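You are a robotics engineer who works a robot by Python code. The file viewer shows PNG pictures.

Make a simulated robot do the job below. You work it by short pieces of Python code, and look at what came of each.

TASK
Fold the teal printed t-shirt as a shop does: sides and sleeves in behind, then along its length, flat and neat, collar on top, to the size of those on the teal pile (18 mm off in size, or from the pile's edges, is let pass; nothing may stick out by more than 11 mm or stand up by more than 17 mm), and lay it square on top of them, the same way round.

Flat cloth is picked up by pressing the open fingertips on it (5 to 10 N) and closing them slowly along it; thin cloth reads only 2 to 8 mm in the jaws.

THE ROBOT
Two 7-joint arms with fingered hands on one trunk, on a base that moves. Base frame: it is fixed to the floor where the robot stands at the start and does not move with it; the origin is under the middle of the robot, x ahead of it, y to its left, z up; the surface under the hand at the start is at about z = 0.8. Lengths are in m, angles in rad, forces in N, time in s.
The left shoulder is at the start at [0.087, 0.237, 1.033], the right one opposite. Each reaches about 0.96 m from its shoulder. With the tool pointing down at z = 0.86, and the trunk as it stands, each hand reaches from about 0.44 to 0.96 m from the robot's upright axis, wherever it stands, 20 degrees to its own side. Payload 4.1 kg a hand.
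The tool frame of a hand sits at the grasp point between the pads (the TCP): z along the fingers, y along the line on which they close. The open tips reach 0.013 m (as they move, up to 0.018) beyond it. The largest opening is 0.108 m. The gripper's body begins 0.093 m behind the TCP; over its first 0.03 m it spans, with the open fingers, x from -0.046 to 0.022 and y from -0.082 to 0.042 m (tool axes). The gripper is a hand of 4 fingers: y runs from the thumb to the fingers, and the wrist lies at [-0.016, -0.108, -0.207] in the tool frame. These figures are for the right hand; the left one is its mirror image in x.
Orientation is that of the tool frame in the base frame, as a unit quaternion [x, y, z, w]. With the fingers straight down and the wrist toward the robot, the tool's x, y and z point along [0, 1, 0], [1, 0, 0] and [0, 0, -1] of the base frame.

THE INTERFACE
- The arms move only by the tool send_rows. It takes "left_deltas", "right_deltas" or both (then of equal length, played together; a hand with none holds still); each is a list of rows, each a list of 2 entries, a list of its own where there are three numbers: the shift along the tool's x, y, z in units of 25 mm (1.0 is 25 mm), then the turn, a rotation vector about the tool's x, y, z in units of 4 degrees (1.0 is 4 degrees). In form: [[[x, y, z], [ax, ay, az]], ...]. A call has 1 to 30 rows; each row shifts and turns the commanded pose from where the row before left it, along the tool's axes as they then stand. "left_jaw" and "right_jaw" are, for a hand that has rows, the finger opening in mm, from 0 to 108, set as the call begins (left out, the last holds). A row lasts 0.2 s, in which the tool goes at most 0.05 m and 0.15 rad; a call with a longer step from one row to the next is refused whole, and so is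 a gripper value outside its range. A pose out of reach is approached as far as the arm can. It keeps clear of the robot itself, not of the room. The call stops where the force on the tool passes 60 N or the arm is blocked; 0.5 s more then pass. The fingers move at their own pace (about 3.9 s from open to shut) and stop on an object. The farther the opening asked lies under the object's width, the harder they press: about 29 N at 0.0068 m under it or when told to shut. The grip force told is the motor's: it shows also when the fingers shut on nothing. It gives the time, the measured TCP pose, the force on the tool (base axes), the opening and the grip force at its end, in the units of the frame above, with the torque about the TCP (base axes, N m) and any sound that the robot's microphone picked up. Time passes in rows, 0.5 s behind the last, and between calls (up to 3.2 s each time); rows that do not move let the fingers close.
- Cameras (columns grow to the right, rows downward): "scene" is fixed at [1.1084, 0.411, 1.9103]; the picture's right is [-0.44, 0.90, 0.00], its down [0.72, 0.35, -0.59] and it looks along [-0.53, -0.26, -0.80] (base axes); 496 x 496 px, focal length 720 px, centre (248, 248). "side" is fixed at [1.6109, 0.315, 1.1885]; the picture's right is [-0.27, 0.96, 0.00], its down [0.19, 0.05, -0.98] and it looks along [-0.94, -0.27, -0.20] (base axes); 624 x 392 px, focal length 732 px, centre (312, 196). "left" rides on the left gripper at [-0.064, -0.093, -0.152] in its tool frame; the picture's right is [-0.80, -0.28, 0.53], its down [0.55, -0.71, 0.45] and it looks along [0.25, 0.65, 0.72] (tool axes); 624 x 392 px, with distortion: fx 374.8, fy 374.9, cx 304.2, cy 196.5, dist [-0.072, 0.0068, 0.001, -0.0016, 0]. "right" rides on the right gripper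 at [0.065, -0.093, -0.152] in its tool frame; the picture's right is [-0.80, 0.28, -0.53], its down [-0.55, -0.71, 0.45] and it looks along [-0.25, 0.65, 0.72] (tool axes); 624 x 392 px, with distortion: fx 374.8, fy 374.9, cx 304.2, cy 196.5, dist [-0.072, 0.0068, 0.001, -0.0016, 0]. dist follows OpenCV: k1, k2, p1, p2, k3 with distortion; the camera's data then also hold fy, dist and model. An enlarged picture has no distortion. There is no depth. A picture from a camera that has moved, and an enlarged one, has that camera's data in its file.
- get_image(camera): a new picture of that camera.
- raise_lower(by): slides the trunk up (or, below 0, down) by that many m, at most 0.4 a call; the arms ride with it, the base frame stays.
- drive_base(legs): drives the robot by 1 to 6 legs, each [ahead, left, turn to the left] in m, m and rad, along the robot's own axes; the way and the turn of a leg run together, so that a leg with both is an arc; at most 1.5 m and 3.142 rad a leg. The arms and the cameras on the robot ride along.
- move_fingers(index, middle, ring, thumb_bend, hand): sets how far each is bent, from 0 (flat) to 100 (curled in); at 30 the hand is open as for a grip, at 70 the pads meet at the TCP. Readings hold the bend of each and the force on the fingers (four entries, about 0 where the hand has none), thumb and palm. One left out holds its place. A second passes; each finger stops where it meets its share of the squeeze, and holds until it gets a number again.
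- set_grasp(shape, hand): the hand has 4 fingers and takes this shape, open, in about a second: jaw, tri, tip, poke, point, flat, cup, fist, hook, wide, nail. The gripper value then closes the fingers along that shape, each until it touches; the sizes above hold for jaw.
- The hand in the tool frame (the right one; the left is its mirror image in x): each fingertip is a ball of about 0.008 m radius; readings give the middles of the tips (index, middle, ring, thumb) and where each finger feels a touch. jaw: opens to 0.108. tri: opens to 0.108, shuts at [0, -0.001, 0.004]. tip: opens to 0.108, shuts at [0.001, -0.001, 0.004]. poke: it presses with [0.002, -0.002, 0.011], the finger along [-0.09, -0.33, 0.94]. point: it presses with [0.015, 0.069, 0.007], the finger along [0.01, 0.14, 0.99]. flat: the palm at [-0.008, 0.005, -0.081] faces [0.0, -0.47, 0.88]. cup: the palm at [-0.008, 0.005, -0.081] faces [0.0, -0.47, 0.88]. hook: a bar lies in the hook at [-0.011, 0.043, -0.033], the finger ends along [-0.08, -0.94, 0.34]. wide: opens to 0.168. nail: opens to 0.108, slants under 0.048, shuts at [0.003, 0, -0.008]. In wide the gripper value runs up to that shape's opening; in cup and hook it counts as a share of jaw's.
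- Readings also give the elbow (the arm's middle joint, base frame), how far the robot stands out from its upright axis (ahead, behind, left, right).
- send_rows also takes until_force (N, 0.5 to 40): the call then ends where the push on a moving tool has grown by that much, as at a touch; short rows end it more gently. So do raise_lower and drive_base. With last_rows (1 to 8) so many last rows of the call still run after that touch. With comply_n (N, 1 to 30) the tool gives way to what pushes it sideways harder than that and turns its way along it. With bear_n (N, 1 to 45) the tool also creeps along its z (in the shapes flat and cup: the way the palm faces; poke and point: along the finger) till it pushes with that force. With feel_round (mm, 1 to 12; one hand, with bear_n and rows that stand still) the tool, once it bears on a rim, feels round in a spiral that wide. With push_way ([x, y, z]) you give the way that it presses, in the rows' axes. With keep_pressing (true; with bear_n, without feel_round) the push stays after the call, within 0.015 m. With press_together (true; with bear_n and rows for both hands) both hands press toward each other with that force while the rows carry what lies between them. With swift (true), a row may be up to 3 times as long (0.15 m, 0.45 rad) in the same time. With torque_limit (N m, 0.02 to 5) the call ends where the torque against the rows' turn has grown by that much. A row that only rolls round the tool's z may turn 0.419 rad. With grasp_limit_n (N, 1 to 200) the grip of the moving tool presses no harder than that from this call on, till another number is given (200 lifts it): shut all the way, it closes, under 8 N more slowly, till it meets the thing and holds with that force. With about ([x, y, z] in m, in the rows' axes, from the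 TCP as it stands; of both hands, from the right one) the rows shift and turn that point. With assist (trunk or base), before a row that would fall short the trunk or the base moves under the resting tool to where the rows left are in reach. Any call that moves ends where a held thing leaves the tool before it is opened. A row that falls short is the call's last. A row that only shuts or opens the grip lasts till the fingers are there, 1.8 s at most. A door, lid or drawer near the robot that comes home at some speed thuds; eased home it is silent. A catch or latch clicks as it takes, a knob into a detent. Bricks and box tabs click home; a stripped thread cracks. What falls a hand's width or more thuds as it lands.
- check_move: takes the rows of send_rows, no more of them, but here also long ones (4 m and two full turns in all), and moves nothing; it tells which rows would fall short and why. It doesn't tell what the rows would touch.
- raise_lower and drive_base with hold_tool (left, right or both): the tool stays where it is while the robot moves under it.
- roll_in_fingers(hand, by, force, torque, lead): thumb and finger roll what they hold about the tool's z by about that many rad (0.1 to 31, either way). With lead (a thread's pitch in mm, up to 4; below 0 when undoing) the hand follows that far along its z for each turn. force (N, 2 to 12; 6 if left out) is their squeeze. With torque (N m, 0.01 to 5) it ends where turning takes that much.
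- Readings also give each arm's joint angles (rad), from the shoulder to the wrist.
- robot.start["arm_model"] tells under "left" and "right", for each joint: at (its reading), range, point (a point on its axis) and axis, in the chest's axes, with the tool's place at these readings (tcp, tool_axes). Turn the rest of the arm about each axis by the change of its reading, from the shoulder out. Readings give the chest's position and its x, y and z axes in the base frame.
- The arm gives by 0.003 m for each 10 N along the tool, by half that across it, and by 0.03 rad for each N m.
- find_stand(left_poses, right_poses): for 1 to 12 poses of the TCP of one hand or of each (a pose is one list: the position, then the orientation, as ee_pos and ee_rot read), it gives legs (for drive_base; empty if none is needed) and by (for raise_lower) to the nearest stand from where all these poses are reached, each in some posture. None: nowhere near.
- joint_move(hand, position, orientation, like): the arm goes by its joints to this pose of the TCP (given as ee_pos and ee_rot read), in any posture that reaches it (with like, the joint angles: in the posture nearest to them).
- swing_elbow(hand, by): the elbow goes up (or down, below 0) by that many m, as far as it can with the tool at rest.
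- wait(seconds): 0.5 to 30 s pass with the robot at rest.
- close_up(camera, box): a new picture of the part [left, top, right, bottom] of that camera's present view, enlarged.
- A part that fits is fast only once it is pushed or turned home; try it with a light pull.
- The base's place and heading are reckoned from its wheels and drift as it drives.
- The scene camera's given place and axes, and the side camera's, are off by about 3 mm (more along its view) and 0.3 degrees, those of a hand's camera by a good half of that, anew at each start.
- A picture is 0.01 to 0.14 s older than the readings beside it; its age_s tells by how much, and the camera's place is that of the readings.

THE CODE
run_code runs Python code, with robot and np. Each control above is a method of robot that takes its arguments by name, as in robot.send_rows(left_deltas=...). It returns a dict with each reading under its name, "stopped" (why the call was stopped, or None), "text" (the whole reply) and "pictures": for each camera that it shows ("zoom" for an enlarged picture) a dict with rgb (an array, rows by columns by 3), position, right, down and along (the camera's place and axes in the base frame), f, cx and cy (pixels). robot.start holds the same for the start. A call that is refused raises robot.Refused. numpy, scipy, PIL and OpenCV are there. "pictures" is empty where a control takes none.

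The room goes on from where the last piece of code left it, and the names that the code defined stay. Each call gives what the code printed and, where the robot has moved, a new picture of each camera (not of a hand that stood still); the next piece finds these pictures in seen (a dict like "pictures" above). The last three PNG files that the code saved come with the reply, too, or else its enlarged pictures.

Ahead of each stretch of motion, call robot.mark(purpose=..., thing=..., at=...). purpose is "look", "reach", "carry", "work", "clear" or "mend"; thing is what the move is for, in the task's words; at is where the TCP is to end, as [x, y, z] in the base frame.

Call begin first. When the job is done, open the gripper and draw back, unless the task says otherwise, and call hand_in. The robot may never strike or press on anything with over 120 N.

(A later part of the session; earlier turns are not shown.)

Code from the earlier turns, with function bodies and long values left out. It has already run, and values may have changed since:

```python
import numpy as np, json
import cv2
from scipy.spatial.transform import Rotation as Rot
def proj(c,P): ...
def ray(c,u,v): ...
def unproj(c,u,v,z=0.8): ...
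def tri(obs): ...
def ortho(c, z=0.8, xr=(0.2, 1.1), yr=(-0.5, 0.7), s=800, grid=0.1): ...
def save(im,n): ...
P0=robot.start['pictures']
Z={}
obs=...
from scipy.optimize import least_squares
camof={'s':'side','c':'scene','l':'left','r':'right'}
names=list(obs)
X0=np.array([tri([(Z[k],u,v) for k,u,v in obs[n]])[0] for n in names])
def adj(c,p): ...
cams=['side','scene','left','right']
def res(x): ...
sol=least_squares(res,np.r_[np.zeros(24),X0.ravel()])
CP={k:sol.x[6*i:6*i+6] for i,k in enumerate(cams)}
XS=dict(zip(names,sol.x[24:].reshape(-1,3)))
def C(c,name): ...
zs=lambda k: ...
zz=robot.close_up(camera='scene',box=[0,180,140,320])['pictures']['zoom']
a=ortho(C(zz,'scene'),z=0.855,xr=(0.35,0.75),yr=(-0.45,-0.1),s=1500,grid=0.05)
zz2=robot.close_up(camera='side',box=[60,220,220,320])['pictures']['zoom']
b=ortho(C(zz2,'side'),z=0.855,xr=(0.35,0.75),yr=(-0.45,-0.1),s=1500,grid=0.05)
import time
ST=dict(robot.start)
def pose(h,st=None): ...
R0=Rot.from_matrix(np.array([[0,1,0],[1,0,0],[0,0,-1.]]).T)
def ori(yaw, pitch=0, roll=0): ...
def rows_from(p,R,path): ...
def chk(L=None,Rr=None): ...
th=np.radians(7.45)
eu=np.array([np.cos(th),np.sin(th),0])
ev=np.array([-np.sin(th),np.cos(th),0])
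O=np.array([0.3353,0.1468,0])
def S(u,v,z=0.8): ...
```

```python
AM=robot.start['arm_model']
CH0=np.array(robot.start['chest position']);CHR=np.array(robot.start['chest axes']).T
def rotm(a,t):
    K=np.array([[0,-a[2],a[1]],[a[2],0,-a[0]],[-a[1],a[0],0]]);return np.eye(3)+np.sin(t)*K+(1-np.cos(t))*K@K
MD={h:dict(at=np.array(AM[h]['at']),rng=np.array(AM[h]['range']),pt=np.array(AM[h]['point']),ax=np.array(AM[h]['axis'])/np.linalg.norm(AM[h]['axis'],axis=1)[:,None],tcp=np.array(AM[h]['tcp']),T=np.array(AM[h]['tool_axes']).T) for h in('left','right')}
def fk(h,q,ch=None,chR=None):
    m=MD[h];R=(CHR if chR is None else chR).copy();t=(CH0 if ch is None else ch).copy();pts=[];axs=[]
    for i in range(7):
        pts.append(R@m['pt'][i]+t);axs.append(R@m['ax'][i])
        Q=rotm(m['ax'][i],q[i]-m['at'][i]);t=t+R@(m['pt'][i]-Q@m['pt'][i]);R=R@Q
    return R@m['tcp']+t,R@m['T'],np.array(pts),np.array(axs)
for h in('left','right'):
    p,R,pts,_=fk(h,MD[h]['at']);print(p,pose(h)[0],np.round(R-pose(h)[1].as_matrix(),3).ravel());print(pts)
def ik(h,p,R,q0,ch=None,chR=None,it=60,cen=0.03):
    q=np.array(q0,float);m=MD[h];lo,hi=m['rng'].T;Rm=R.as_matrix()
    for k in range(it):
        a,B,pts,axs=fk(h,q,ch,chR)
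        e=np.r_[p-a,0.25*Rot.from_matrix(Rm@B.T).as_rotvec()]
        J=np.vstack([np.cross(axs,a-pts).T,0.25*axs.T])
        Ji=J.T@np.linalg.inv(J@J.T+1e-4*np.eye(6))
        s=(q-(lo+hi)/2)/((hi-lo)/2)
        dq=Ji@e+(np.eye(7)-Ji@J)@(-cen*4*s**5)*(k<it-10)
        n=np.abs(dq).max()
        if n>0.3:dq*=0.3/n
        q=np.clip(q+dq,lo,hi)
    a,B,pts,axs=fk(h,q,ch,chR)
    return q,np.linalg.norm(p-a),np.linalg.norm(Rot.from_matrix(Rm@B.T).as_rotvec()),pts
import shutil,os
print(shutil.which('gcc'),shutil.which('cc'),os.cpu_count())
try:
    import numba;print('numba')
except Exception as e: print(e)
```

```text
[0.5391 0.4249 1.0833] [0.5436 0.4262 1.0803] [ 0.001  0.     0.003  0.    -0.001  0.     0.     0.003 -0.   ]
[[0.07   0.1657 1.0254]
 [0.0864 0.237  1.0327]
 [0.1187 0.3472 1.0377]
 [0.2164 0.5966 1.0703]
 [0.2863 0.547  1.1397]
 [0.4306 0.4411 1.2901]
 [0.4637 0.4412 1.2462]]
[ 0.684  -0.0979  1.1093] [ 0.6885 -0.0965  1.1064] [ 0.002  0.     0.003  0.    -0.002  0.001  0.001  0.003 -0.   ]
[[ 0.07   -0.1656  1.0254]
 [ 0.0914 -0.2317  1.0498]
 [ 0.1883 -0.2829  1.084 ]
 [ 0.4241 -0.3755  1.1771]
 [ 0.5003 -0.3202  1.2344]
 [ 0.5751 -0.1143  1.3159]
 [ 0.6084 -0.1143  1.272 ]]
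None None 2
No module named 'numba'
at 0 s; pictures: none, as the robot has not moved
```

```python
sc,sd=C(P0['scene'],'scene'),C(P0['side'],'side')
for a,b in[((229,34),(312,99)),((335,66),(413,102)),((326,150),(412,204)),((231,117),(311,198))]: print(tri([(sc,*a),(sd,*b)])[0])
for h in MD: MD[h]['tcp']=MD[h]['tcp']  # unchanged
def chest_clear(pts,p,R,ch):
    # rough clearance of elbow..hand from the chest box/head
    seg=[(pts[2]*.4+pts[3]*.6,pts[3],0.055),(pts[3],pts[5],0.05),(pts[5],pts[6],0.045),(pts[6],p+R.apply([0,-0.02,-0.09]),0.045)]
    m=9
    for a,b,r in seg:
        for t in np.linspace(0,1,6):
            x=a+(b-a)*t-ch
            d=np.maximum(np.abs(x-[0.03,0,-0.02])-[0.13,0.14,0.14],0);m=min(m,np.linalg.norm(d)-r)
            d=np.maximum(np.abs(x-[0.05,0,0.27])-[0.09,0.11,0.08],0);m=min(m,np.linalg.norm(d)-r)
    return m
rng=np.random.default_rng(0)
def sols(h,p,R,ch,n=24):
    out=[];lo,hi=MD[h]['rng'].T
    for i in range(n):
        q,e,er,pts=ik(h,p,R,rng.uniform(lo,hi)*.8,ch,it=50)
        if e<0.002 and er<0.01:
            mar=np.minimum(q-lo,hi-q).min();cl=chest_clear(pts,p,R,ch)
            if cl>0.0 and pts[3][2]>0.9: out.append((round(mar,2),round(cl,3),np.round(q,2),np.round(pts[3],2)))
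    out.sort(key=lambda x:-x[0]);return out
t=time.time()
for dz in(0,0.15,0.3):
    ch=CH0+[0,0,dz]
    for nm,h,p,R in[('R start',"right",S(0.03,-0.0965),ori(-83)),('L start','left',S(0.45,-0.0965),ori(-83)),('L end','left',np.array([0.42,0.08,0.82]),ori(97,25)),('R end','right',np.array([0.83,0.13,0.82]),ori(97,25))]:
        s=sols(h,p,R,ch,16);print(dz,nm,len(s))
        seen_=set()
        for x in s:
            key=(x[2][5]>0,x[2][2]>0)
            if key not in seen_: seen_.add(key);print('    ',*x)
print(time.time()-t)
```

```text
[ 0.1272 -0.1022  1.0801]
[0.1238 0.1076 1.0781]
[0.1228 0.1106 0.8673]
[ 0.1203 -0.1061  0.8668]
0 R start 4
     0.46 0.109 [ 2.08  0.17 -1.84  1.71 -1.12  1.55  0.01] [ 0.42 -0.1   1.2 ]
     0.3 0.124 [ 1.97  0.21 -1.59  2.09  2.01 -1.66 -2.7 ] [ 0.44 -0.12  1.17]
0 L start 10
     0.48 0.177 [ 1.25  0.39 -0.47  0.84  1.36 -1.53 -0.95] [0.46 0.28 0.96]
     0.46 0.189 [ 1.54  0.53 -2.    0.49 -0.21  1.18  1.61] [0.47 0.3  1.04]
     0.37 0.14 [ 1.64 -0.02  2.1   0.82  2.04  1.63  1.17] [0.46 0.14 1.03]
     0.3 0.149 [ 1.66  0.07  1.97  0.33 -1.01 -1.53 -1.55] [0.47 0.17 1.05]
0 L end 2
     0.22 0.114 [ 2.09  0.21 -2.13  1.67 -1.    1.78 -0.03] [0.43 0.12 1.2 ]
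     0.0 0.032 [ 2.54 -0.13 -2.29  1.94  2.63 -1.32  3.  ] [ 0.29 -0.03  1.26]
0 R end 0
0.15 R start 3
     0.42 0.13 [ 1.72  0.02 -1.9   1.56 -1.41  1.56  0.11] [ 0.45 -0.09  1.2 ]
0.15 L start 9
     0.33 0.159 [ 1.27  0.26 -0.71  0.36  1.58 -1.27 -1.32] [0.46 0.23 1.09]
     0.15 0.155 [1.38 0.14 2.42 0.36 1.77 1.3  1.24] [0.46 0.22 1.09]
0.15 L end 3
     0.25 0.136 [ 1.74  0.08 -2.16  1.47 -1.2   1.75  0.06] [0.46 0.11 1.21]
     0.21 0.141 [ 1.71  0.13 -1.97  1.86  1.99 -1.8  -2.66] [0.46 0.13 1.21]
0.15 R end 0
0.3 R start 4
     0.34 0.11 [ 1.28 -0.07 -1.86  1.26 -1.82  1.66  0.01] [ 0.42 -0.11  1.19]
     0.28 0.117 [ 1.36 -0.07 -2.    1.68  1.44 -1.58 -2.72] [ 0.43 -0.1   1.21]
0.3 L start 0
0.3 L end 3
     0.21 0.119 [ 1.36 -0.04 -2.17  1.09 -1.47  1.8  -0.01] [0.43 0.12 1.21]
     0.2 0.124 [ 1.36 -0.   -2.1   1.52  1.74 -1.81 -2.73] [0.44 0.13 1.22]
0.3 R end 0
2.0771238803863525
at 0 s; pictures: none, as the robot has not moved
```

```python
from scipy.spatial.transform import Slerp
TH=7.45
def uv(p): 
    d=np.asarray(p)-O; return np.array([d@eu,d@ev,np.asarray(p)[2]])
VF=-0.099;UH=0.025;US=0.44;HALF=(US-UH)/2
def pair(u,v,z,a,pl=0,pr=0,half=None):
    # a: heading (table frame, deg) of the line from right hand to left hand
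    half=half or HALF
    d=np.array([np.cos(np.radians(a)),np.sin(np.radians(a))])*half
    return (S(u+d[0],v+d[1],z),ori(TH+a-90,pl)),(S(u-d[0],v-d[1],z),ori(TH+a-90,pr))
UM=(US+UH)/2
keys=[pair(UM,VF,0.90,0),pair(UM,VF,0.81,0),pair(UM,VF,0.95,0),pair(UM+.03,VF+0.03,1.1,15,15,5),pair(UM+.08,VF+0.06,1.21,40,25,20),pair(0.42,-0.02,1.22,70,35,35),pair(0.54,-0.015,1.21,90,40,40),pair(0.40,-0.015,1.07,90,30,30),pair(0.25,-0.015,0.92,90,25,25),pair(0.12,-0.015,0.82,90,25,25)]
print(chk([k[0] for k in keys],[k[1] for k in keys]))
def follow(h,path,q0,p0,R0_,ch,n=6):
    q=np.array(q0);out=[];p,R=p0,R0_
    for (a,B) in path:
        sl=Slerp([0,1],Rot.concatenate([R,B]))
        for t in np.linspace(0,1,n+1)[1:]:
            q,e,er,pts=ik(h,p+(a-p)*t,sl(t),q,ch,it=16)
        lo,hi=MD[h]['rng'].T
        out.append((np.round(q,2),round(e,3),round(er,2),'mar',round(np.minimum(q-lo,hi-q).min(),2),'elbow',np.round(pts[3],2),'wrist',np.round(pts[5],2)))
        p,R=a,B
    return out
for dz in(0,0.12):
  for i,h in enumerate(('left','right')):
    print(dz,h)
    for o in follow(h,[k[i] for k in keys],ST[h+'_joint angles'],*pose(h),CH0+[0,0,dz]): print(*o)
```

```text
left hand would fall short: row 10 (row 10: the arm would meet the robot's body; short by 0.118 m and 0.0 rad; the last pose is in reach with the trunk moved by 0.1 m; with assist the robot looks for a place from which the rows are in reach)
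left fingertips at the last pose, as now bent (base frame): [[0.486, 0.351, 0.843], [0.484, 0.37, 0.844], [0.48, 0.387, 0.847], [0.373, 0.352, 0.794]]
right fingertips at the last pose, as now bent (base frame): [[0.537, -0.043, 0.843], [0.541, -0.061, 0.843], [0.541, -0.079, 0.847], [0.429, -0.073, 0.793]]
0 left
[ 1.42  0.56 -0.77  0.94  1.71 -1.47 -0.81] 0.0 0.0 mar 0.54 elbow [0.47 0.32 1.04] wrist [0.79 0.22 1.11]
[ 1.31  0.54 -0.83  0.96  1.69 -1.35 -0.87] 0.0 0.0 mar 0.65 elbow [0.46 0.32 0.99] wrist [0.79 0.22 1.02]
[ 1.52  0.58 -0.81  0.88  1.78 -1.51 -0.81] 0.0 0.0 mar 0.5 elbow [0.47 0.31 1.07] wrist [0.79 0.22 1.16]
[ 1.6   0.77 -0.66  0.86  1.85 -1.47 -0.65] 0.0 0.0 mar 0.54 elbow [0.44 0.37 1.13] wrist [0.75 0.34 1.27]
[ 1.58  1.03 -0.61  1.09  1.72 -1.28 -0.26] 0.0 0.0 mar 0.73 elbow [0.39 0.45 1.15] wrist [0.66 0.44 1.35]
[ 1.42  1.23 -0.7   1.46  1.23 -0.97  0.39] 0.0 0.0 mar 1.04 elbow [0.34 0.52 1.12] wrist [0.6  0.44 1.33]
[ 1.42  1.13 -0.81  1.41  0.73 -1.    0.81] 0.0 0.0 mar 1.01 elbow [0.37 0.49 1.1 ] wrist [0.63 0.4  1.3 ]
[ 1.09  1.45 -0.77  2.04  0.73 -1.14  1.15] 0.0 0.0 mar 0.47 elbow [0.26 0.58 1.08] wrist [0.51 0.38 1.2 ]
[ 0.58  1.72 -0.76  2.5   0.37 -1.07  1.61] 0.0 0.0 mar 0.01 elbow [0.14 0.61 1.09] wrist [0.37 0.36 1.06]
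[-0.14  1.86 -0.65  2.51 -0.32 -1.13  2.02] 0.096 0.19 mar 0.0 elbow [0.09 0.61 1.11] wrist [0.28 0.39 0.94]
0 right
[ 2.21  0.3  -1.74  1.75 -1.01  1.67 -0.07] 0.0 0.0 mar 0.33 elbow [ 0.4  -0.13  1.26] wrist [0.34 0.16 1.11]
[ 2.14  0.17 -1.86  1.74 -1.08  1.51 -0.01] 0.0 0.0 mar 0.5 elbow [ 0.41 -0.1   1.22] wrist [0.34 0.16 1.02]
[ 2.34  0.35 -1.77  1.73 -0.91  1.69 -0.17] 0.0 0.0 mar 0.32 elbow [ 0.36 -0.14  1.31] wrist [0.34 0.16 1.16]
[ 2.58  0.49 -1.81  1.57 -0.97  1.88 -0.72] 0.0 0.0 mar 0.13 elbow [ 0.29 -0.17  1.38] wrist [0.35 0.14 1.3 ]
[ 2.67  0.6  -1.84  1.45 -1.38  1.81 -1.36] 0.0 0.0 mar 0.2 elbow [ 0.26 -0.21  1.41] wrist [0.37 0.1  1.37]
[ 2.37  0.74 -1.71  1.39 -1.95  1.3  -1.73] 0.0 0.0 mar 0.6 elbow [ 0.34 -0.28  1.34] wrist [0.5  0.01 1.33]
[ 2.04  0.56 -1.56  0.7  -1.85  0.67 -2.39] 0.0 0.0 mar 0.61 elbow [ 0.43 -0.24  1.24] wrist [ 0.69 -0.05  1.3 ]
[ 2.07  0.83 -1.67  1.51 -2.1   0.91 -1.8 ] 0.0 0.0 mar 0.76 elbow [ 0.39 -0.34  1.26] wrist [ 0.57 -0.06  1.2 ]
[ 1.92  0.89 -1.63  2.11 -2.39  1.25 -1.36] 0.0 0.0 mar 0.4 elbow [ 0.41 -0.38  1.22] wrist [ 0.43 -0.08  1.06]
[ 1.83  0.69 -1.77  2.49 -2.6   1.66 -0.92] 0.0 0.0 mar 0.02 elbow [ 0.45 -0.32  1.17] wrist [ 0.3  -0.1   0.96]
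0.12 left
[ 1.26  0.51 -0.78  0.94  1.63 -1.35 -0.89] 0.0 0.0 mar 0.66 elbow [0.46 0.32 1.09] wrist [0.79 0.22 1.11]
[ 1.19  0.43 -0.8   0.8   1.61 -1.26 -1.03] 0.0 0.0 mar 0.75 elbow [0.45 0.3  1.05] wrist [0.79 0.22 1.02]
[ 1.33  0.54 -0.79  0.97  1.67 -1.39 -0.85] 0.0 0.0 mar 0.61 elbow [0.46 0.32 1.11] wrist [0.79 0.22 1.16]
[ 1.33  0.79 -0.61  1.11  1.78 -1.33 -0.64] 0.0 0.0 mar 0.67 elbow [0.43 0.41 1.16] wrist [0.75 0.34 1.27]
[ 1.26  1.06 -0.51  1.37  1.64 -1.13 -0.21] 0.0 0.0 mar 0.88 elbow [0.37 0.49 1.18] wrist [0.66 0.44 1.35]
[ 1.08  1.2  -0.54  1.64  1.03 -0.87  0.49] 0.0 0.0 mar 0.87 elbow [0.32 0.54 1.15] wrist [0.6  0.44 1.33]
[ 1.09  1.05 -0.6   1.55  0.49 -0.98  0.87] 0.0 0.0 mar 0.97 elbow [0.36 0.51 1.12] wrist [0.63 0.4  1.3 ]
[ 0.69  1.25 -0.55  2.07  0.44 -1.14  1.13] 0.0 0.0 mar 0.45 elbow [0.25 0.57 1.08] wrist [0.51 0.38 1.2 ]
[ 0.16  1.3  -0.53  2.39  0.07 -1.14  1.38] 0.0 0.0 mar 0.12 elbow [0.13 0.6  1.03] wrist [0.37 0.36 1.06]
[-0.3   1.2  -0.58  2.46 -0.47 -1.05  1.52] 0.0 0.0 mar 0.05 elbow [0.01 0.59 0.99] wrist [0.24 0.35 0.96]
0.12 right
[ 1.95  0.16 -1.76  1.72 -1.23  1.64  0.08] 0.0 0.0 mar 0.37 elbow [ 0.44 -0.11  1.28] wrist [0.34 0.16 1.11]
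[ 1.88  0.04 -1.93  1.64 -1.28  1.48  0.09] 0.0 0.0 mar 0.44 elbow [ 0.44 -0.08  1.23] wrist [0.34 0.16 1.02]
[ 2.13  0.21 -1.81  1.75 -1.08  1.57 -0.01] 0.0 0.0 mar 0.44 elbow [ 0.41 -0.11  1.34] wrist [0.34 0.16 1.16]
[ 2.41  0.4  -1.81  1.72 -1.06  1.72 -0.48] 0.0 0.0 mar 0.29 elbow [ 0.35 -0.15  1.45] wrist [0.35 0.14 1.3 ]
[ 2.55  0.54 -1.85  1.68 -1.42  1.71 -1.06] 0.0 0.0 mar 0.29 elbow [ 0.3 -0.2  1.5] wrist [0.37 0.1  1.37]
[ 2.29  0.7  -1.81  1.6  -2.09  1.3  -1.42] 0.0 0.0 mar 0.68 elbow [ 0.37 -0.27  1.44] wrist [0.5  0.01 1.33]
[ 1.99  0.59 -1.72  0.96 -2.15  0.62 -1.92] 0.0 0.0 mar 0.71 elbow [ 0.44 -0.26  1.34] wrist [ 0.69 -0.05  1.3 ]
[ 1.92  0.77 -1.71  1.63 -2.39  0.94 -1.53] 0.0 0.0 mar 0.47 elbow [ 0.43 -0.34  1.33] wrist [ 0.57 -0.06  1.2 ]
[ 1.71  0.76 -1.72  2.11 -2.67  1.32 -1.2 ] 0.0 0.0 mar 0.19 elbow [ 0.45 -0.36  1.25] wrist [ 0.43 -0.08  1.06]
[ 1.66  0.48 -2.02  2.36 -2.86  1.72 -0.76] 0.0 0.0 mar 0.0 elbow [ 0.47 -0.26  1.2 ] wrist [ 0.3  -0.1   0.96]
at 0 s; pictures: scene, side
```

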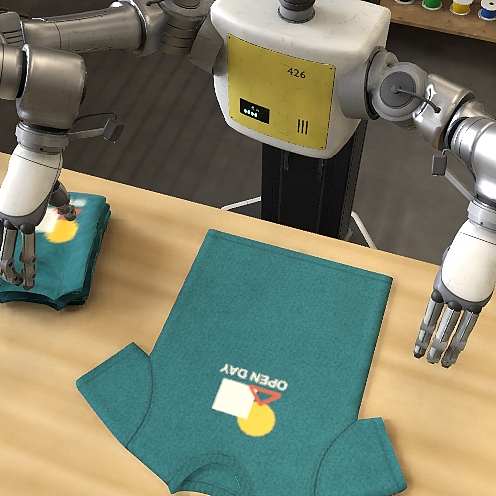

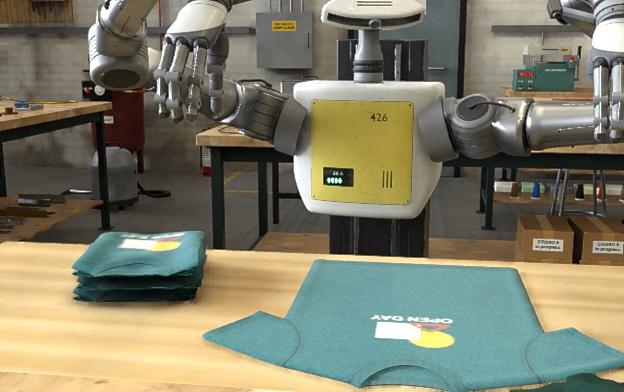

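```python
from scipy.interpolate import CubicSpline,PchipInterpolator
from scipy.spatial.transform import RotationSpline
LOG=[]
def upd(r):
    global ST
    ST.update({k:v for k,v in r.items() if k!='pictures'});LOG.append(r);return r
def show(r=None):
    r=r or ST
    print('stopped:',r.get('stopped'),'t',r.get('clock'),'chest',r.get('chest position'))
    for h in('left','right'):
        p,R=pose(h,r)
        print(h,'uvz',uv(p),'xy',p[:2],'F',r[h+'_contact_force'],'open',r[h+'_opening'],'grip',r[h+'_grasp_force'],'ff',r[h+'_finger forces'],'q',r[h+'_joint angles'])
def plan(paths,v=0.15,w=0.5,ramp=3,starts=None,lin=False):
    # paths: {hand:[(p,R),...]} of equal length -> {hand:[(p,R) per row]}
    n=len(next(iter(paths.values())));K={h:[(starts or {}).get(h) or pose(h)]+list(k) for h,k in paths.items()}
    seg=np.array([max(max(np.linalg.norm(K[h][i+1][0]-K[h][i][0])/v,(K[h][i][1].inv()*K[h][i+1][1]).magnitude()/w) for h in K) for i in range(n)])
    T=np.r_[0,np.cumsum(np.maximum(seg,1e-3))];tt=np.linspace(0,T[-1],600);D={}
    for h,k in K.items():
        P=np.array([a for a,_ in k]);Rs=Rot.concatenate([b for _,b in k])
        f=(lambda t,P=P:np.stack([np.interp(t,T,P[:,j]) for j in range(3)],-1)) if (lin or n==1) else PchipInterpolator(T,P)
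        D[h]=(f,Slerp(T,Rs))
    ds=np.zeros(599)
    for h,(f,g) in D.items():
        P=f(tt);Rs=g(tt);ds=np.maximum(ds,np.maximum(np.linalg.norm(np.diff(P,axis=0),axis=1)/v,(Rs[:-1].inv()*Rs[1:]).magnitude()/w))
    s=np.r_[0,np.cumsum(ds+1e-9)];N=max(2,int(np.ceil(s[-1]/0.2+ramp)))
    wgt=np.array([min(1,(i+1)/(ramp+1),(N-i)/(ramp+1)) for i in range(N)]);c=np.cumsum(wgt)/wgt.sum()
    tr=np.clip(np.interp(c*s[-1],s,tt),0,T[-1])
    return {h:[(f(np.array([t]))[0],g(t)) for t in tr] for h,(f,g) in D.items()}
def mv(L=None,R=None,v=0.15,w=0.5,ramp=3,jl=None,jr=None,dry=False,lin=False,**kw):
    paths={h:k for h,k in(('left',L),('right',R)) if k is not None}
    pl=plan(paths,v,w,ramp,lin=lin);N=len(next(iter(pl.values())))
    rows={h+'_deltas':rows_from(*pose(h),pl[h]) for h in pl}
    if dry:
        k=int(np.ceil(N/30));idx=list(range(N-1,-1,-k))[::-1]
        print(N,'rows;',robot.check_move(**{h+'_deltas':rows_from(*pose(h),[pl[h][i] for i in idx]) for h in pl})['text']);return pl
    assert N<=30,N
    if jl is not None: kw['left_jaw']=jl
    if jr is not None: kw['right_jaw']=jr
    r=upd(robot.send_rows(**rows,**kw));show(r)
    for h in pl: print(h,'err mm',np.round((pose(h)[0]-pl[h][-1][0])*1000,1),'deg',round(np.degrees((pose(h)[1].inv()*pl[h][-1][1]).magnitude()),2))
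    return r
a=pair(UM,VF,0.89,0);b=pair(UM,VF,0.826,0)
_=mv([a[0],b[0]],[a[1],b[1]],v=0.2,w=0.6,dry=True)
robot.mark(purpose='reach',thing='teal t-shirt, right fold line at shoulder and hem',at=list(map(float,b[0][0])))
r=mv([a[0],b[0]],[a[1],b[1]],v=0.2,w=0.6,jl=52,jr=52)
print(r['text'])
```

```text
19 rows; every row is in reach
left fingertips at the last pose, as now bent (base frame): [[0.781, 0.043, 0.823], [0.8, 0.044, 0.823], [0.818, 0.046, 0.827], [0.782, 0.166, 0.825]]
right fingertips at the last pose, as now bent (base frame): [[0.389, -0.008, 0.823], [0.37, -0.011, 0.823], [0.352, -0.014, 0.827], [0.357, 0.111, 0.825]]
stopped: None t 5.0 chest [0.0048, 0.0012, 1.0258]
left uvz [ 0.4383 -0.1009  0.8278] xy [0.783  0.1036] F [1.8, 0.8, -1.7] open 0.0511 grip 0.1 ff [0.0, 0.1, 0.1, 0.0, 0.0, 0.1] q [1.26, 0.497, -0.62, 1.023, 1.518, -1.475, -0.812]
right uvz [ 0.024  -0.0997  0.8271] xy [0.372  0.0511] F [0.8, 0.3, -0.3] open 0.0521 grip 0.0 ff [0.1, 0.1, 0.1, 0.1, 0.1, 0.1] q [2.131, 0.206, -1.81, 1.765, -1.086, 1.566, 0.014]
left err mm [-1.4 -2.1  1.8] deg 0.2
right err mm [-0.9 -0.8  1.1] deg 0.0
clock: 5.0
left_ee_pos: [0.783, 0.1036, 0.8278]
left_ee_rot: [0.998, 0.064, 0.001, 0.001]
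left_contact_force: [1.8, 0.8, -1.7]
left_moment: [-0.18, 0.27, -0.21]
left_opening: 0.0511
left_grasp_force: 0.1
left_shape: jaw
left_bend: [51.0, 51.0, 50.0, 51.0]
left_finger forces: [0.0, 0.1, 0.1, 0.0, 0.0, 0.1]
left_fingertips: [[-0.0079, 0.0334, 0.0046], [0.0105, 0.0333, 0.0038], [0.0275, 0.0353, -0.0001], [0.0033, -0.0336, 0.0031]]
left_joint angles: [1.26, 0.497, -0.62, 1.023, 1.518, -1.475, -0.812]
left_elbow: [0.459, 0.316, 0.97]
right_ee_pos: [0.372, 0.0511, 0.8271]
right_ee_rot: [0.998, 0.065, 0.0, 0.0]
right_contact_force: [0.8, 0.3, -0.3]
right_moment: [-0.01, 0.23, 0.03]
right_opening: 0.0521
right_grasp_force: 0.0
right_shape: jaw
right_bend: [51.0, 51.0, 51.0, 50.0]
right_finger forces: [0.1, 0.1, 0.1, 0.1, 0.1, 0.1]
right_fingertips: [[0.009, 0.0322, 0.0044], [-0.0109, 0.0341, 0.004], [-0.0271, 0.0347, 0.0], [-0.0036, -0.0338, 0.0031]]
right_joint angles: [2.131, 0.206, -1.81, 1.765, -1.086, 1.566, 0.014]
right_elbow: [0.413, -0.108, 1.224]
left joints allow a turn about the tool's z of: [0.175, -2.443]
right joints allow a turn about the tool's z of: [4.189, -4.189]
trunk travel left (down, up): [-0.532, 0.408]
robot x, y, heading: [0.002, 0.001, 0.001]
stands out: [0.84, 0.29, 0.4, 0.31]
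chest position: [0.0048, 0.0012, 1.0258]
chest axes: [[1.0, 0.0, -0.0047], [0.0, 1.0, -0.0011], [0.0047, 0.0011, 1.0]]
at 5 s; pictures: scene, right, left, side
```

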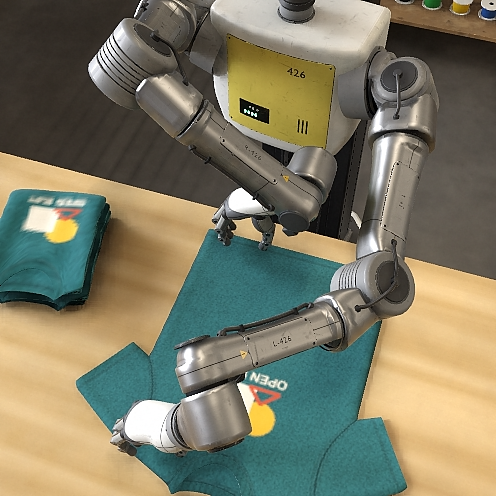

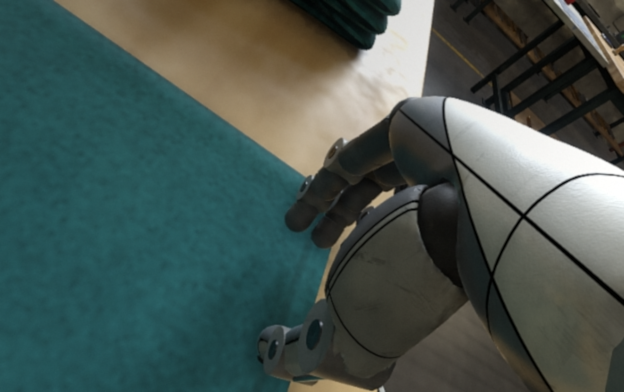

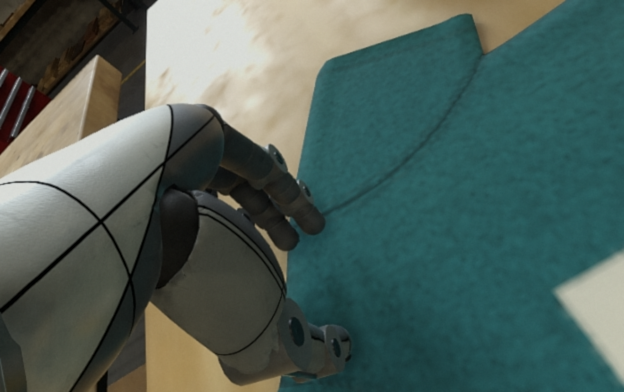

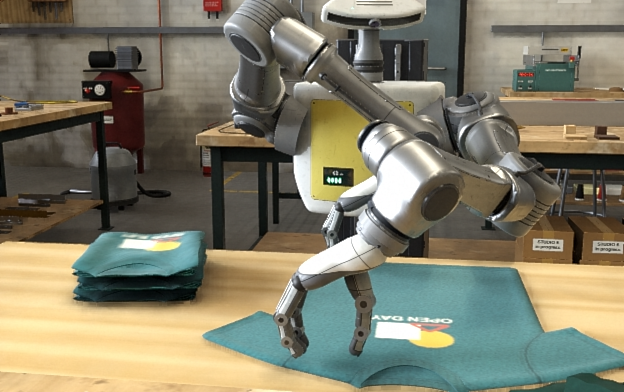

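```python
def zoom(cam,box): return C(robot.close_up(camera=cam,box=[int(round(x)) for x in box])['pictures']['zoom'],cam)
def tips(h,st=None):
    st=st or ST;p,R=pose(h,st);return p+R.apply(np.array(st[h+'_fingertips']))
def zoomat(cam,P,half=50):
    c=C(robot.get_image(camera=cam)['pictures'][cam],cam);H,W=c['rgb'].shape[:2];u,v=proj(c,P)
    hw=half*W/H;u=np.clip(u,hw,W-hw);v=np.clip(v,half,H-half)
    return zoom(cam,[u-hw,v-half,u+hw,v+half])
def marks(c,Ps,rad=0.008):
    im=c['rgb'].copy()
    for P in Ps:
        u,v=proj(c,P);d=(np.asarray(P)-c['position'])@c['along']
        cv2.circle(im,(int((u-.5)*16),int((v-.5)*16)),int(16*rad*c['f']/d),(255,0,0),1,cv2.LINE_AA,4)
    return im
Z['pile_full']=zoom('scene',[0,180,140,320])
save(np.hstack([ortho(Z['pile_full'],z=0.852,xr=(0.38,0.72),yr=(-0.44,-0.12),s=2200,grid=0.02)]),'pile.png')
z1=zoomat('side',pose('left')[0],45);z2=zoomat('scene',pose('right')[0],42);z3=zoomat('scene',pose('left')[0],50)
save(marks(z1,tips('left')),'a.png');save(np.hstack([marks(z2,tips('right')),marks(z3,tips('left'))]),'b.png')
```

```text
at 5 s; pictures: pile.png, a.png, b.png
```

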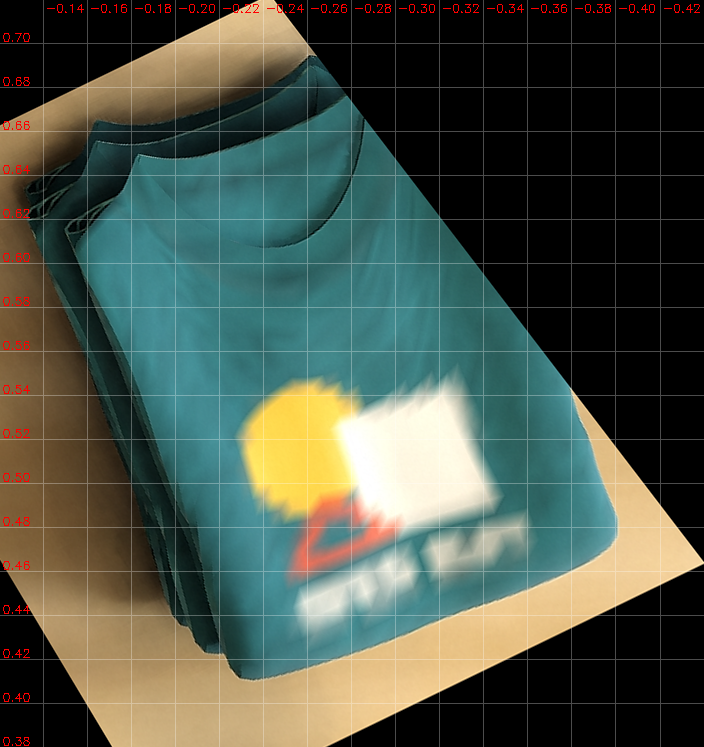

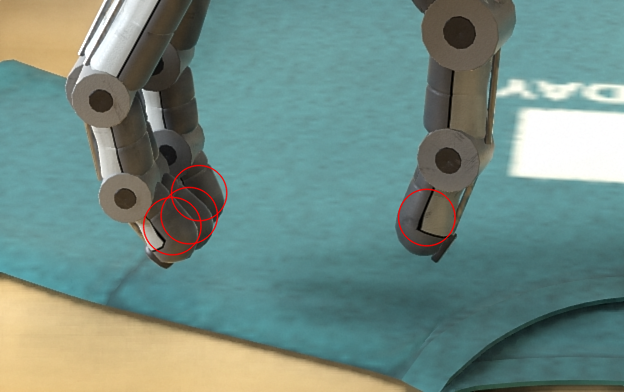

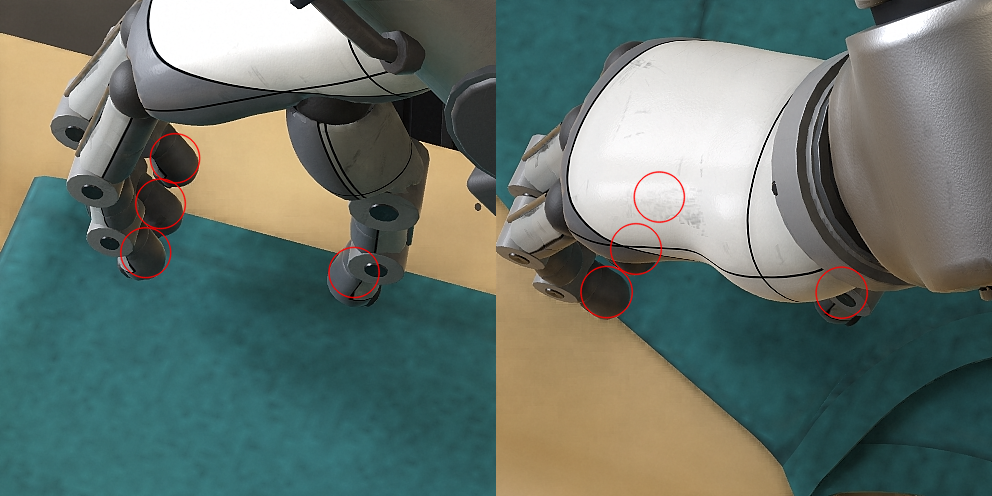

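```python
ZERO=[[0,0,0],[0,0,0]]
def press(L=None,R=None,n=8,bear=7,**kw):
    # go to the given poses in 3 rows, then bear
    rows={}
    for h,k in(('left',L),('right',R)):
        if k is None: continue
        p,Q=pose(h);sl=Slerp([0,1],Rot.concatenate([Q,k[1]]))
        rows[h+'_deltas']=rows_from(p,Q,[(p+(k[0]-p)*t,sl(t)) for t in(0.4,0.75,1)])+[ZERO]*n
    r=upd(robot.send_rows(**rows,bear_n=bear,**kw));show(r);return r
def hold(hands=('left','right'),n=10,jaw=None,**kw):
    rows={h+'_deltas':[ZERO]*n for h in hands}
    if jaw is not None:
        for h in hands: rows[h+'_jaw']=jaw[h] if isinstance(jaw,dict) else jaw
    r=upd(robot.send_rows(**rows,**kw));show(r);return r
b=pair(UM,VF,0.822,0)
robot.mark(purpose='reach',thing='teal t-shirt, pinch the right fold line',at=list(map(float,S(US,VF,0.812))))
r=press(b[0],b[1],n=6,bear=7)
print(ST['left_fingertips'],ST['right_fingertips'])
```

```text
stopped: None t 7.2 chest [0.0031, 0.0013, 1.0258]
left uvz [ 0.4396 -0.099   0.813 ] xy [0.784  0.1056] F [0.9, 1.5, 8.2] open 0.0518 grip 0.0 ff [0.0, 0.1, 0.0, 0.0, 0.0, 0.1] q [1.246, 0.485, -0.621, 0.993, 1.513, -1.459, -0.843]
right uvz [ 0.025  -0.0988  0.8146] xy [0.3729 0.0521] F [1.6, 0.6, 7.1] open 0.0506 grip 0.0 ff [0.0, 0.0, 0.1, 0.1, 0.1, 0.0] q [2.112, 0.187, -1.826, 1.751, -1.101, 1.553, 0.017]
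[[-0.0096, 0.0322, 0.0042], [0.0101, 0.0339, 0.0048], [0.0275, 0.0353, -0.0001], [0.0033, -0.0336, 0.0031]] [[0.0094, 0.0328, 0.0042], [-0.0109, 0.0341, 0.004], [-0.0271, 0.0347, 0.0], [-0.0036, -0.0338, 0.0031]]
at 7 s; pictures: scene, right, left, side
```

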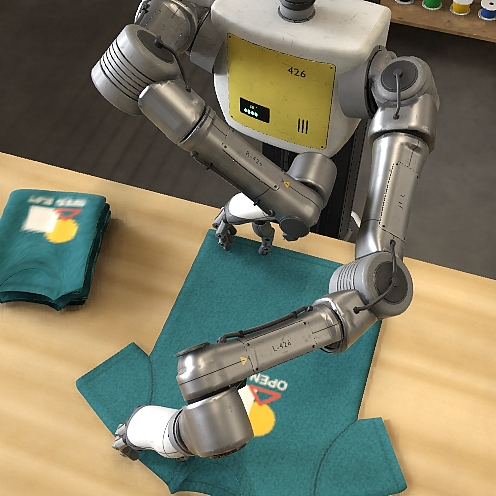

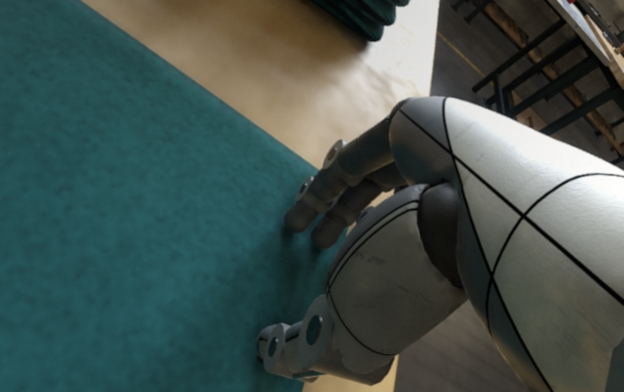

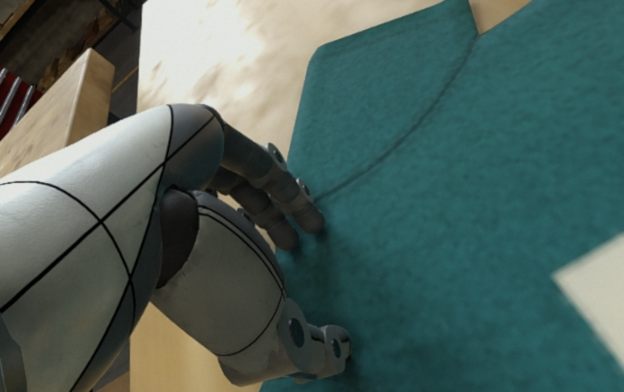

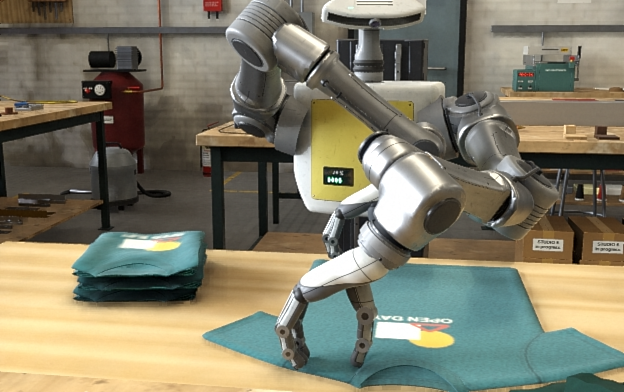

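```python
z1=zoomat('side',pose('left')[0],36)
r=hold(n=11,jaw=0,bear_n=7)
print(ST['left_fingertips'],ST['right_fingertips'])
z2=zoomat('side',pose('left')[0],36);z3=zoomat('scene',pose('right')[0],42);z4=zoomat('side',pose('right')[0],36)
save(np.vstack([z1['rgb'],z2['rgb']]),'a.png');save(z3['rgb'],'b.png');save(z4['rgb'],'c.png')
```

```text
stopped: None t 12.3 chest [0.0031, 0.0013, 1.0258]
left uvz [ 0.439  -0.0985  0.8135] xy [0.7834 0.1061] F [0.6, 1.0, 7.0] open 0.0 grip 29.2 ff [0.1, 0.0, 0.0, 0.0, 0.1, 0.0] q [1.246, 0.485, -0.623, 0.998, 1.508, -1.464, -0.838]
right uvz [ 0.0253 -0.0984  0.8145] xy [0.3731 0.0525] F [0.8, 0.8, 7.8] open 0.0 grip 29.0 ff [0.1, 0.1, 0.1, 0.0, 0.0, 0.0] q [2.11, 0.188, -1.824, 1.751, -1.103, 1.552, 0.017]
[[-0.009, 0.0037, 0.0053], [0.0093, 0.0038, 0.0049], [0.0263, 0.0, -0.0005], [-0.0009, -0.0089, 0.0043]] [[0.0092, 0.0005, 0.004], [-0.0133, -0.0005, 0.0023], [-0.027, -0.001, -0.0002], [0.0005, -0.0111, 0.004]]
at 12 s; pictures: scene, right, left, side, a.png, b.png, c.png
```

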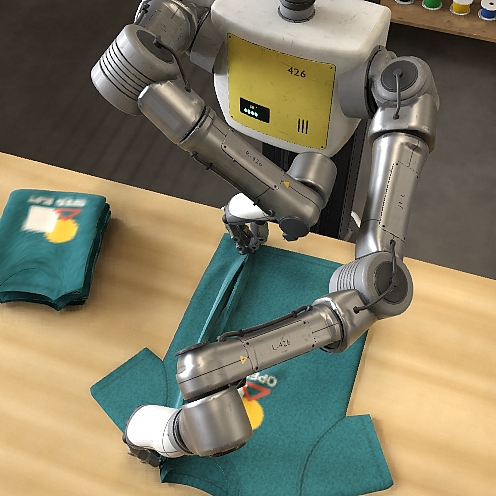

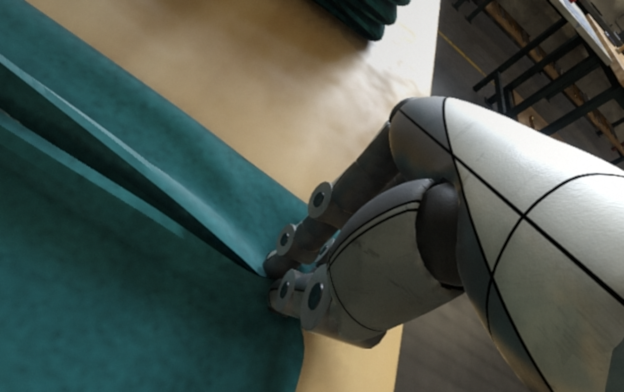

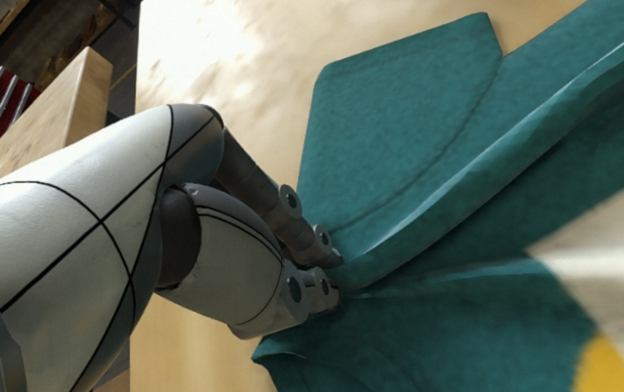

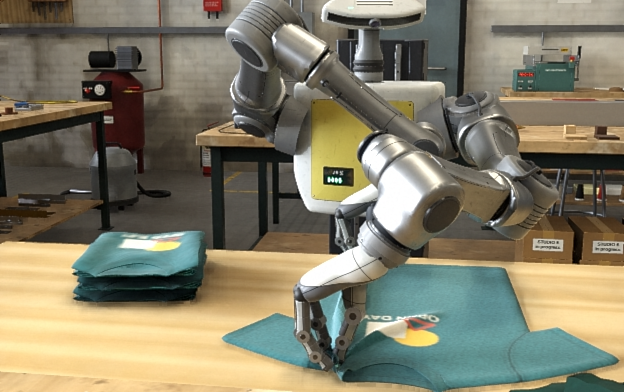

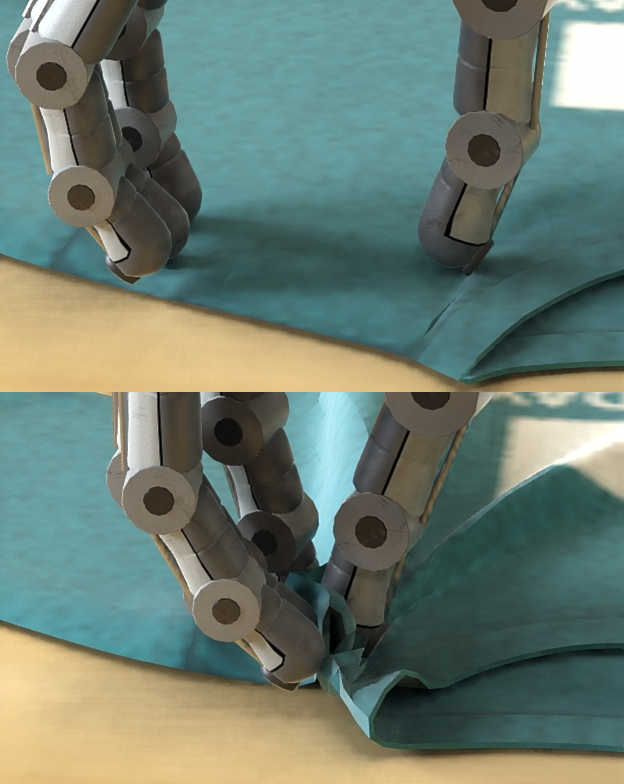

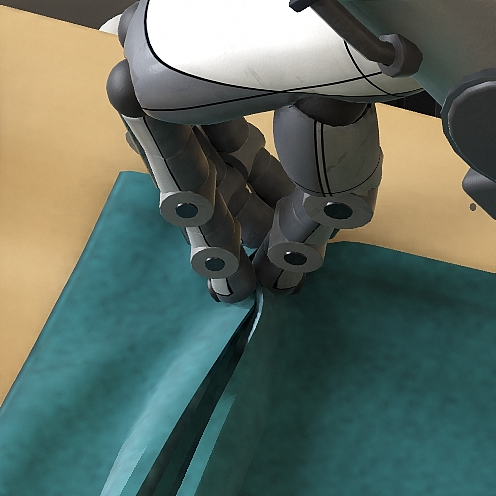

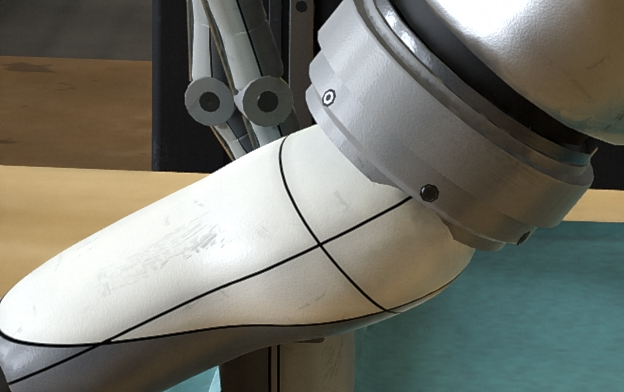

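```python
GL,GR=pose('left')[0].copy(),pose('right')[0].copy();print(np.linalg.norm(GL-GR))
robot.mark(purpose='work',thing='teal t-shirt, lift by the fold line so the right side hangs behind',at=list(map(float,GL+[0,0,0.15])))
t=time.time();r=upd(robot.raise_lower(by=0.15));show(r);print(time.time()-t)
```

```text
0.4137874454354554
stopped: None t 14.8 chest [0.0062, 0.0016, 1.1755]
left uvz [ 0.4402 -0.0982  0.9573] xy [0.7845 0.1065] F [-0.6, 0.3, -2.2] open 0.0 grip 28.9 ff [0.0, 0.0, 0.0, 0.0, 0.0, 0.1] q [1.237, 0.485, -0.618, 1.007, 1.501, -1.464, -0.834]
right uvz [ 0.0264 -0.099   0.9608] xy [0.3743 0.0521] F [-1.4, -0.4, -0.3] open 0.0 grip 29.6 ff [0.1, 0.0, 0.0, 0.1, 0.1, 0.0] q [2.107, 0.185, -1.826, 1.754, -1.107, 1.552, 0.024]
21.406129121780396
at 15 s; pictures: scene, right, left, side
```

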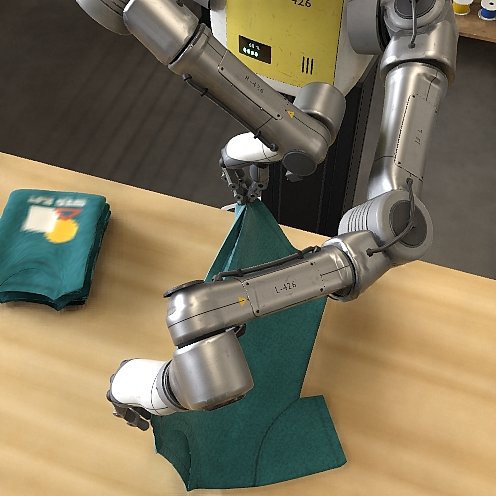

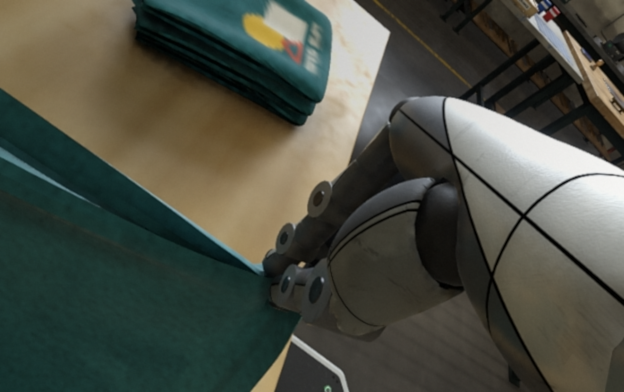

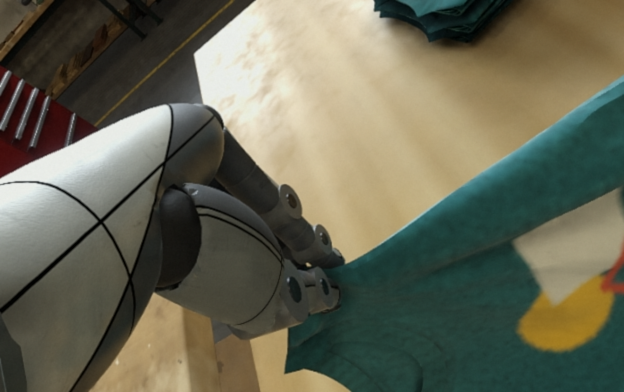

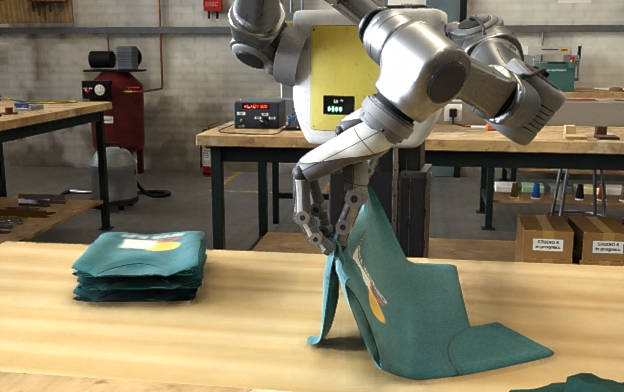

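```python
Z['pile_r1']=zoom('right',[110,0,350,151]);Z['pile_l1']=zoom('left',[360,0,520,100])
z1=zoom('side',[270,220,540,390]);z2=zoom('scene',[180,160,330,310]);z3=zoom('scene',[90,346,240,496])
save(z1['rgb'],'a.png');save(np.hstack([z2['rgb'],z3['rgb']]),'b.png');save(np.vstack([Z['pile_r1']['rgb'],Z['pile_l1']['rgb']]),'c.png')
```

```text
at 18 s; pictures: a.png, b.png, c.png
```

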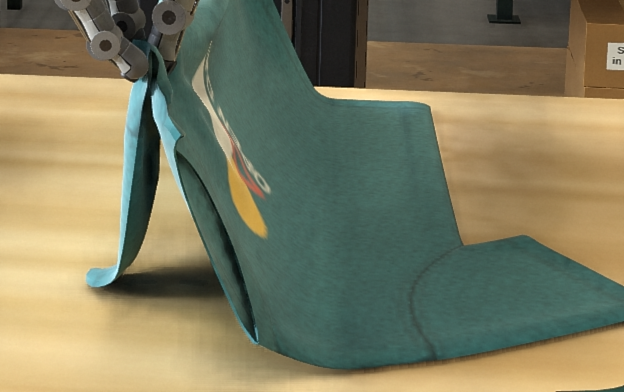

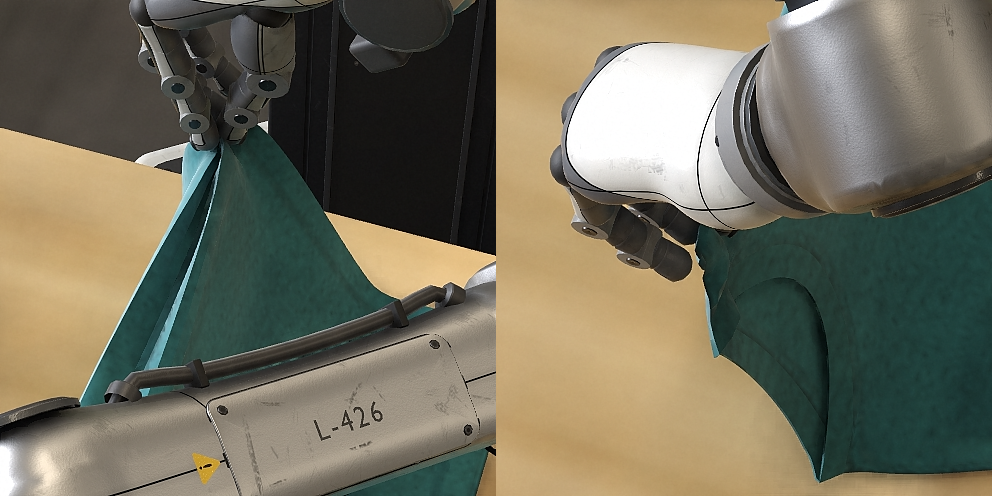

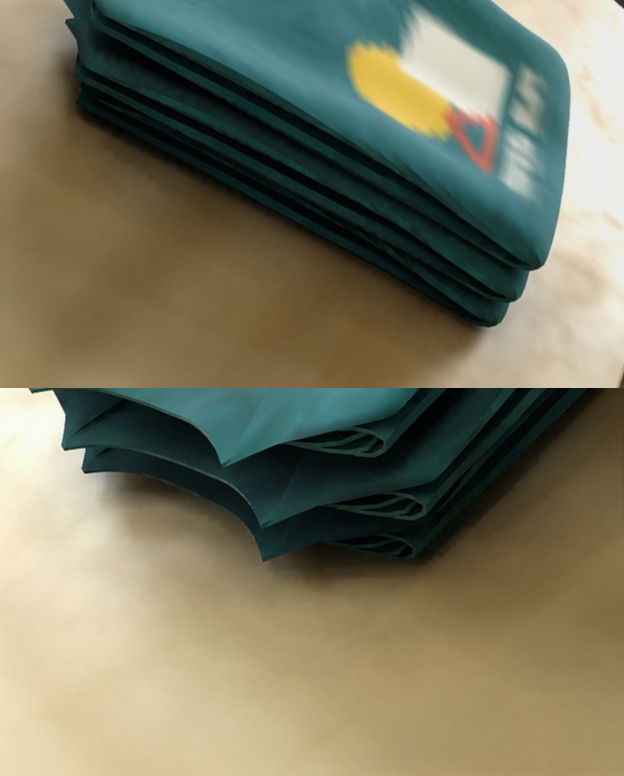

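```python
def pairpath(K,n=40,half=None):
    K=np.array(K,float);d=np.r_[0,np.cumsum(np.linalg.norm(np.diff(K[:,:3],axis=0),axis=1)+np.abs(np.diff(K[:,3]))*0.003)]
    f=PchipInterpolator(d,K);P=[pair(*f(t),half=half) for t in np.linspace(0,d[-1],n+1)[1:]]
    return [p[0] for p in P],[p[1] for p in P]
HALF=0.207
m=uv((pose('left')[0]+pose('right')[0])/2)
K=[(m[0],m[1],m[2],0,0,0),(m[0]+.02,m[1]+0.03,1.10,10,8,5),(m[0]+.07,m[1]+0.07,1.205,35,20,18),(0.43,-0.015,1.225,68,30,30),(0.55,-0.012,1.215,90,35,35)]
Lp,Rp=pairpath(K)
pl=mv(Lp,Rp,v=0.14,w=0.45,ramp=4,lin=True,dry=True)
```

```text
32 rows; every row is in reach
left fingertips at the last pose, as now bent (base frame): [[0.861, 0.404, 1.214], [0.858, 0.422, 1.213], [0.85, 0.439, 1.216], [0.849, 0.41, 1.207]]
right fingertips at the last pose, as now bent (base frame): [[0.91, 0.01, 1.214], [0.913, -0.01, 1.214], [0.911, -0.027, 1.216], [0.901, 0.0, 1.209]]
at 18 s; pictures: scene, side
```

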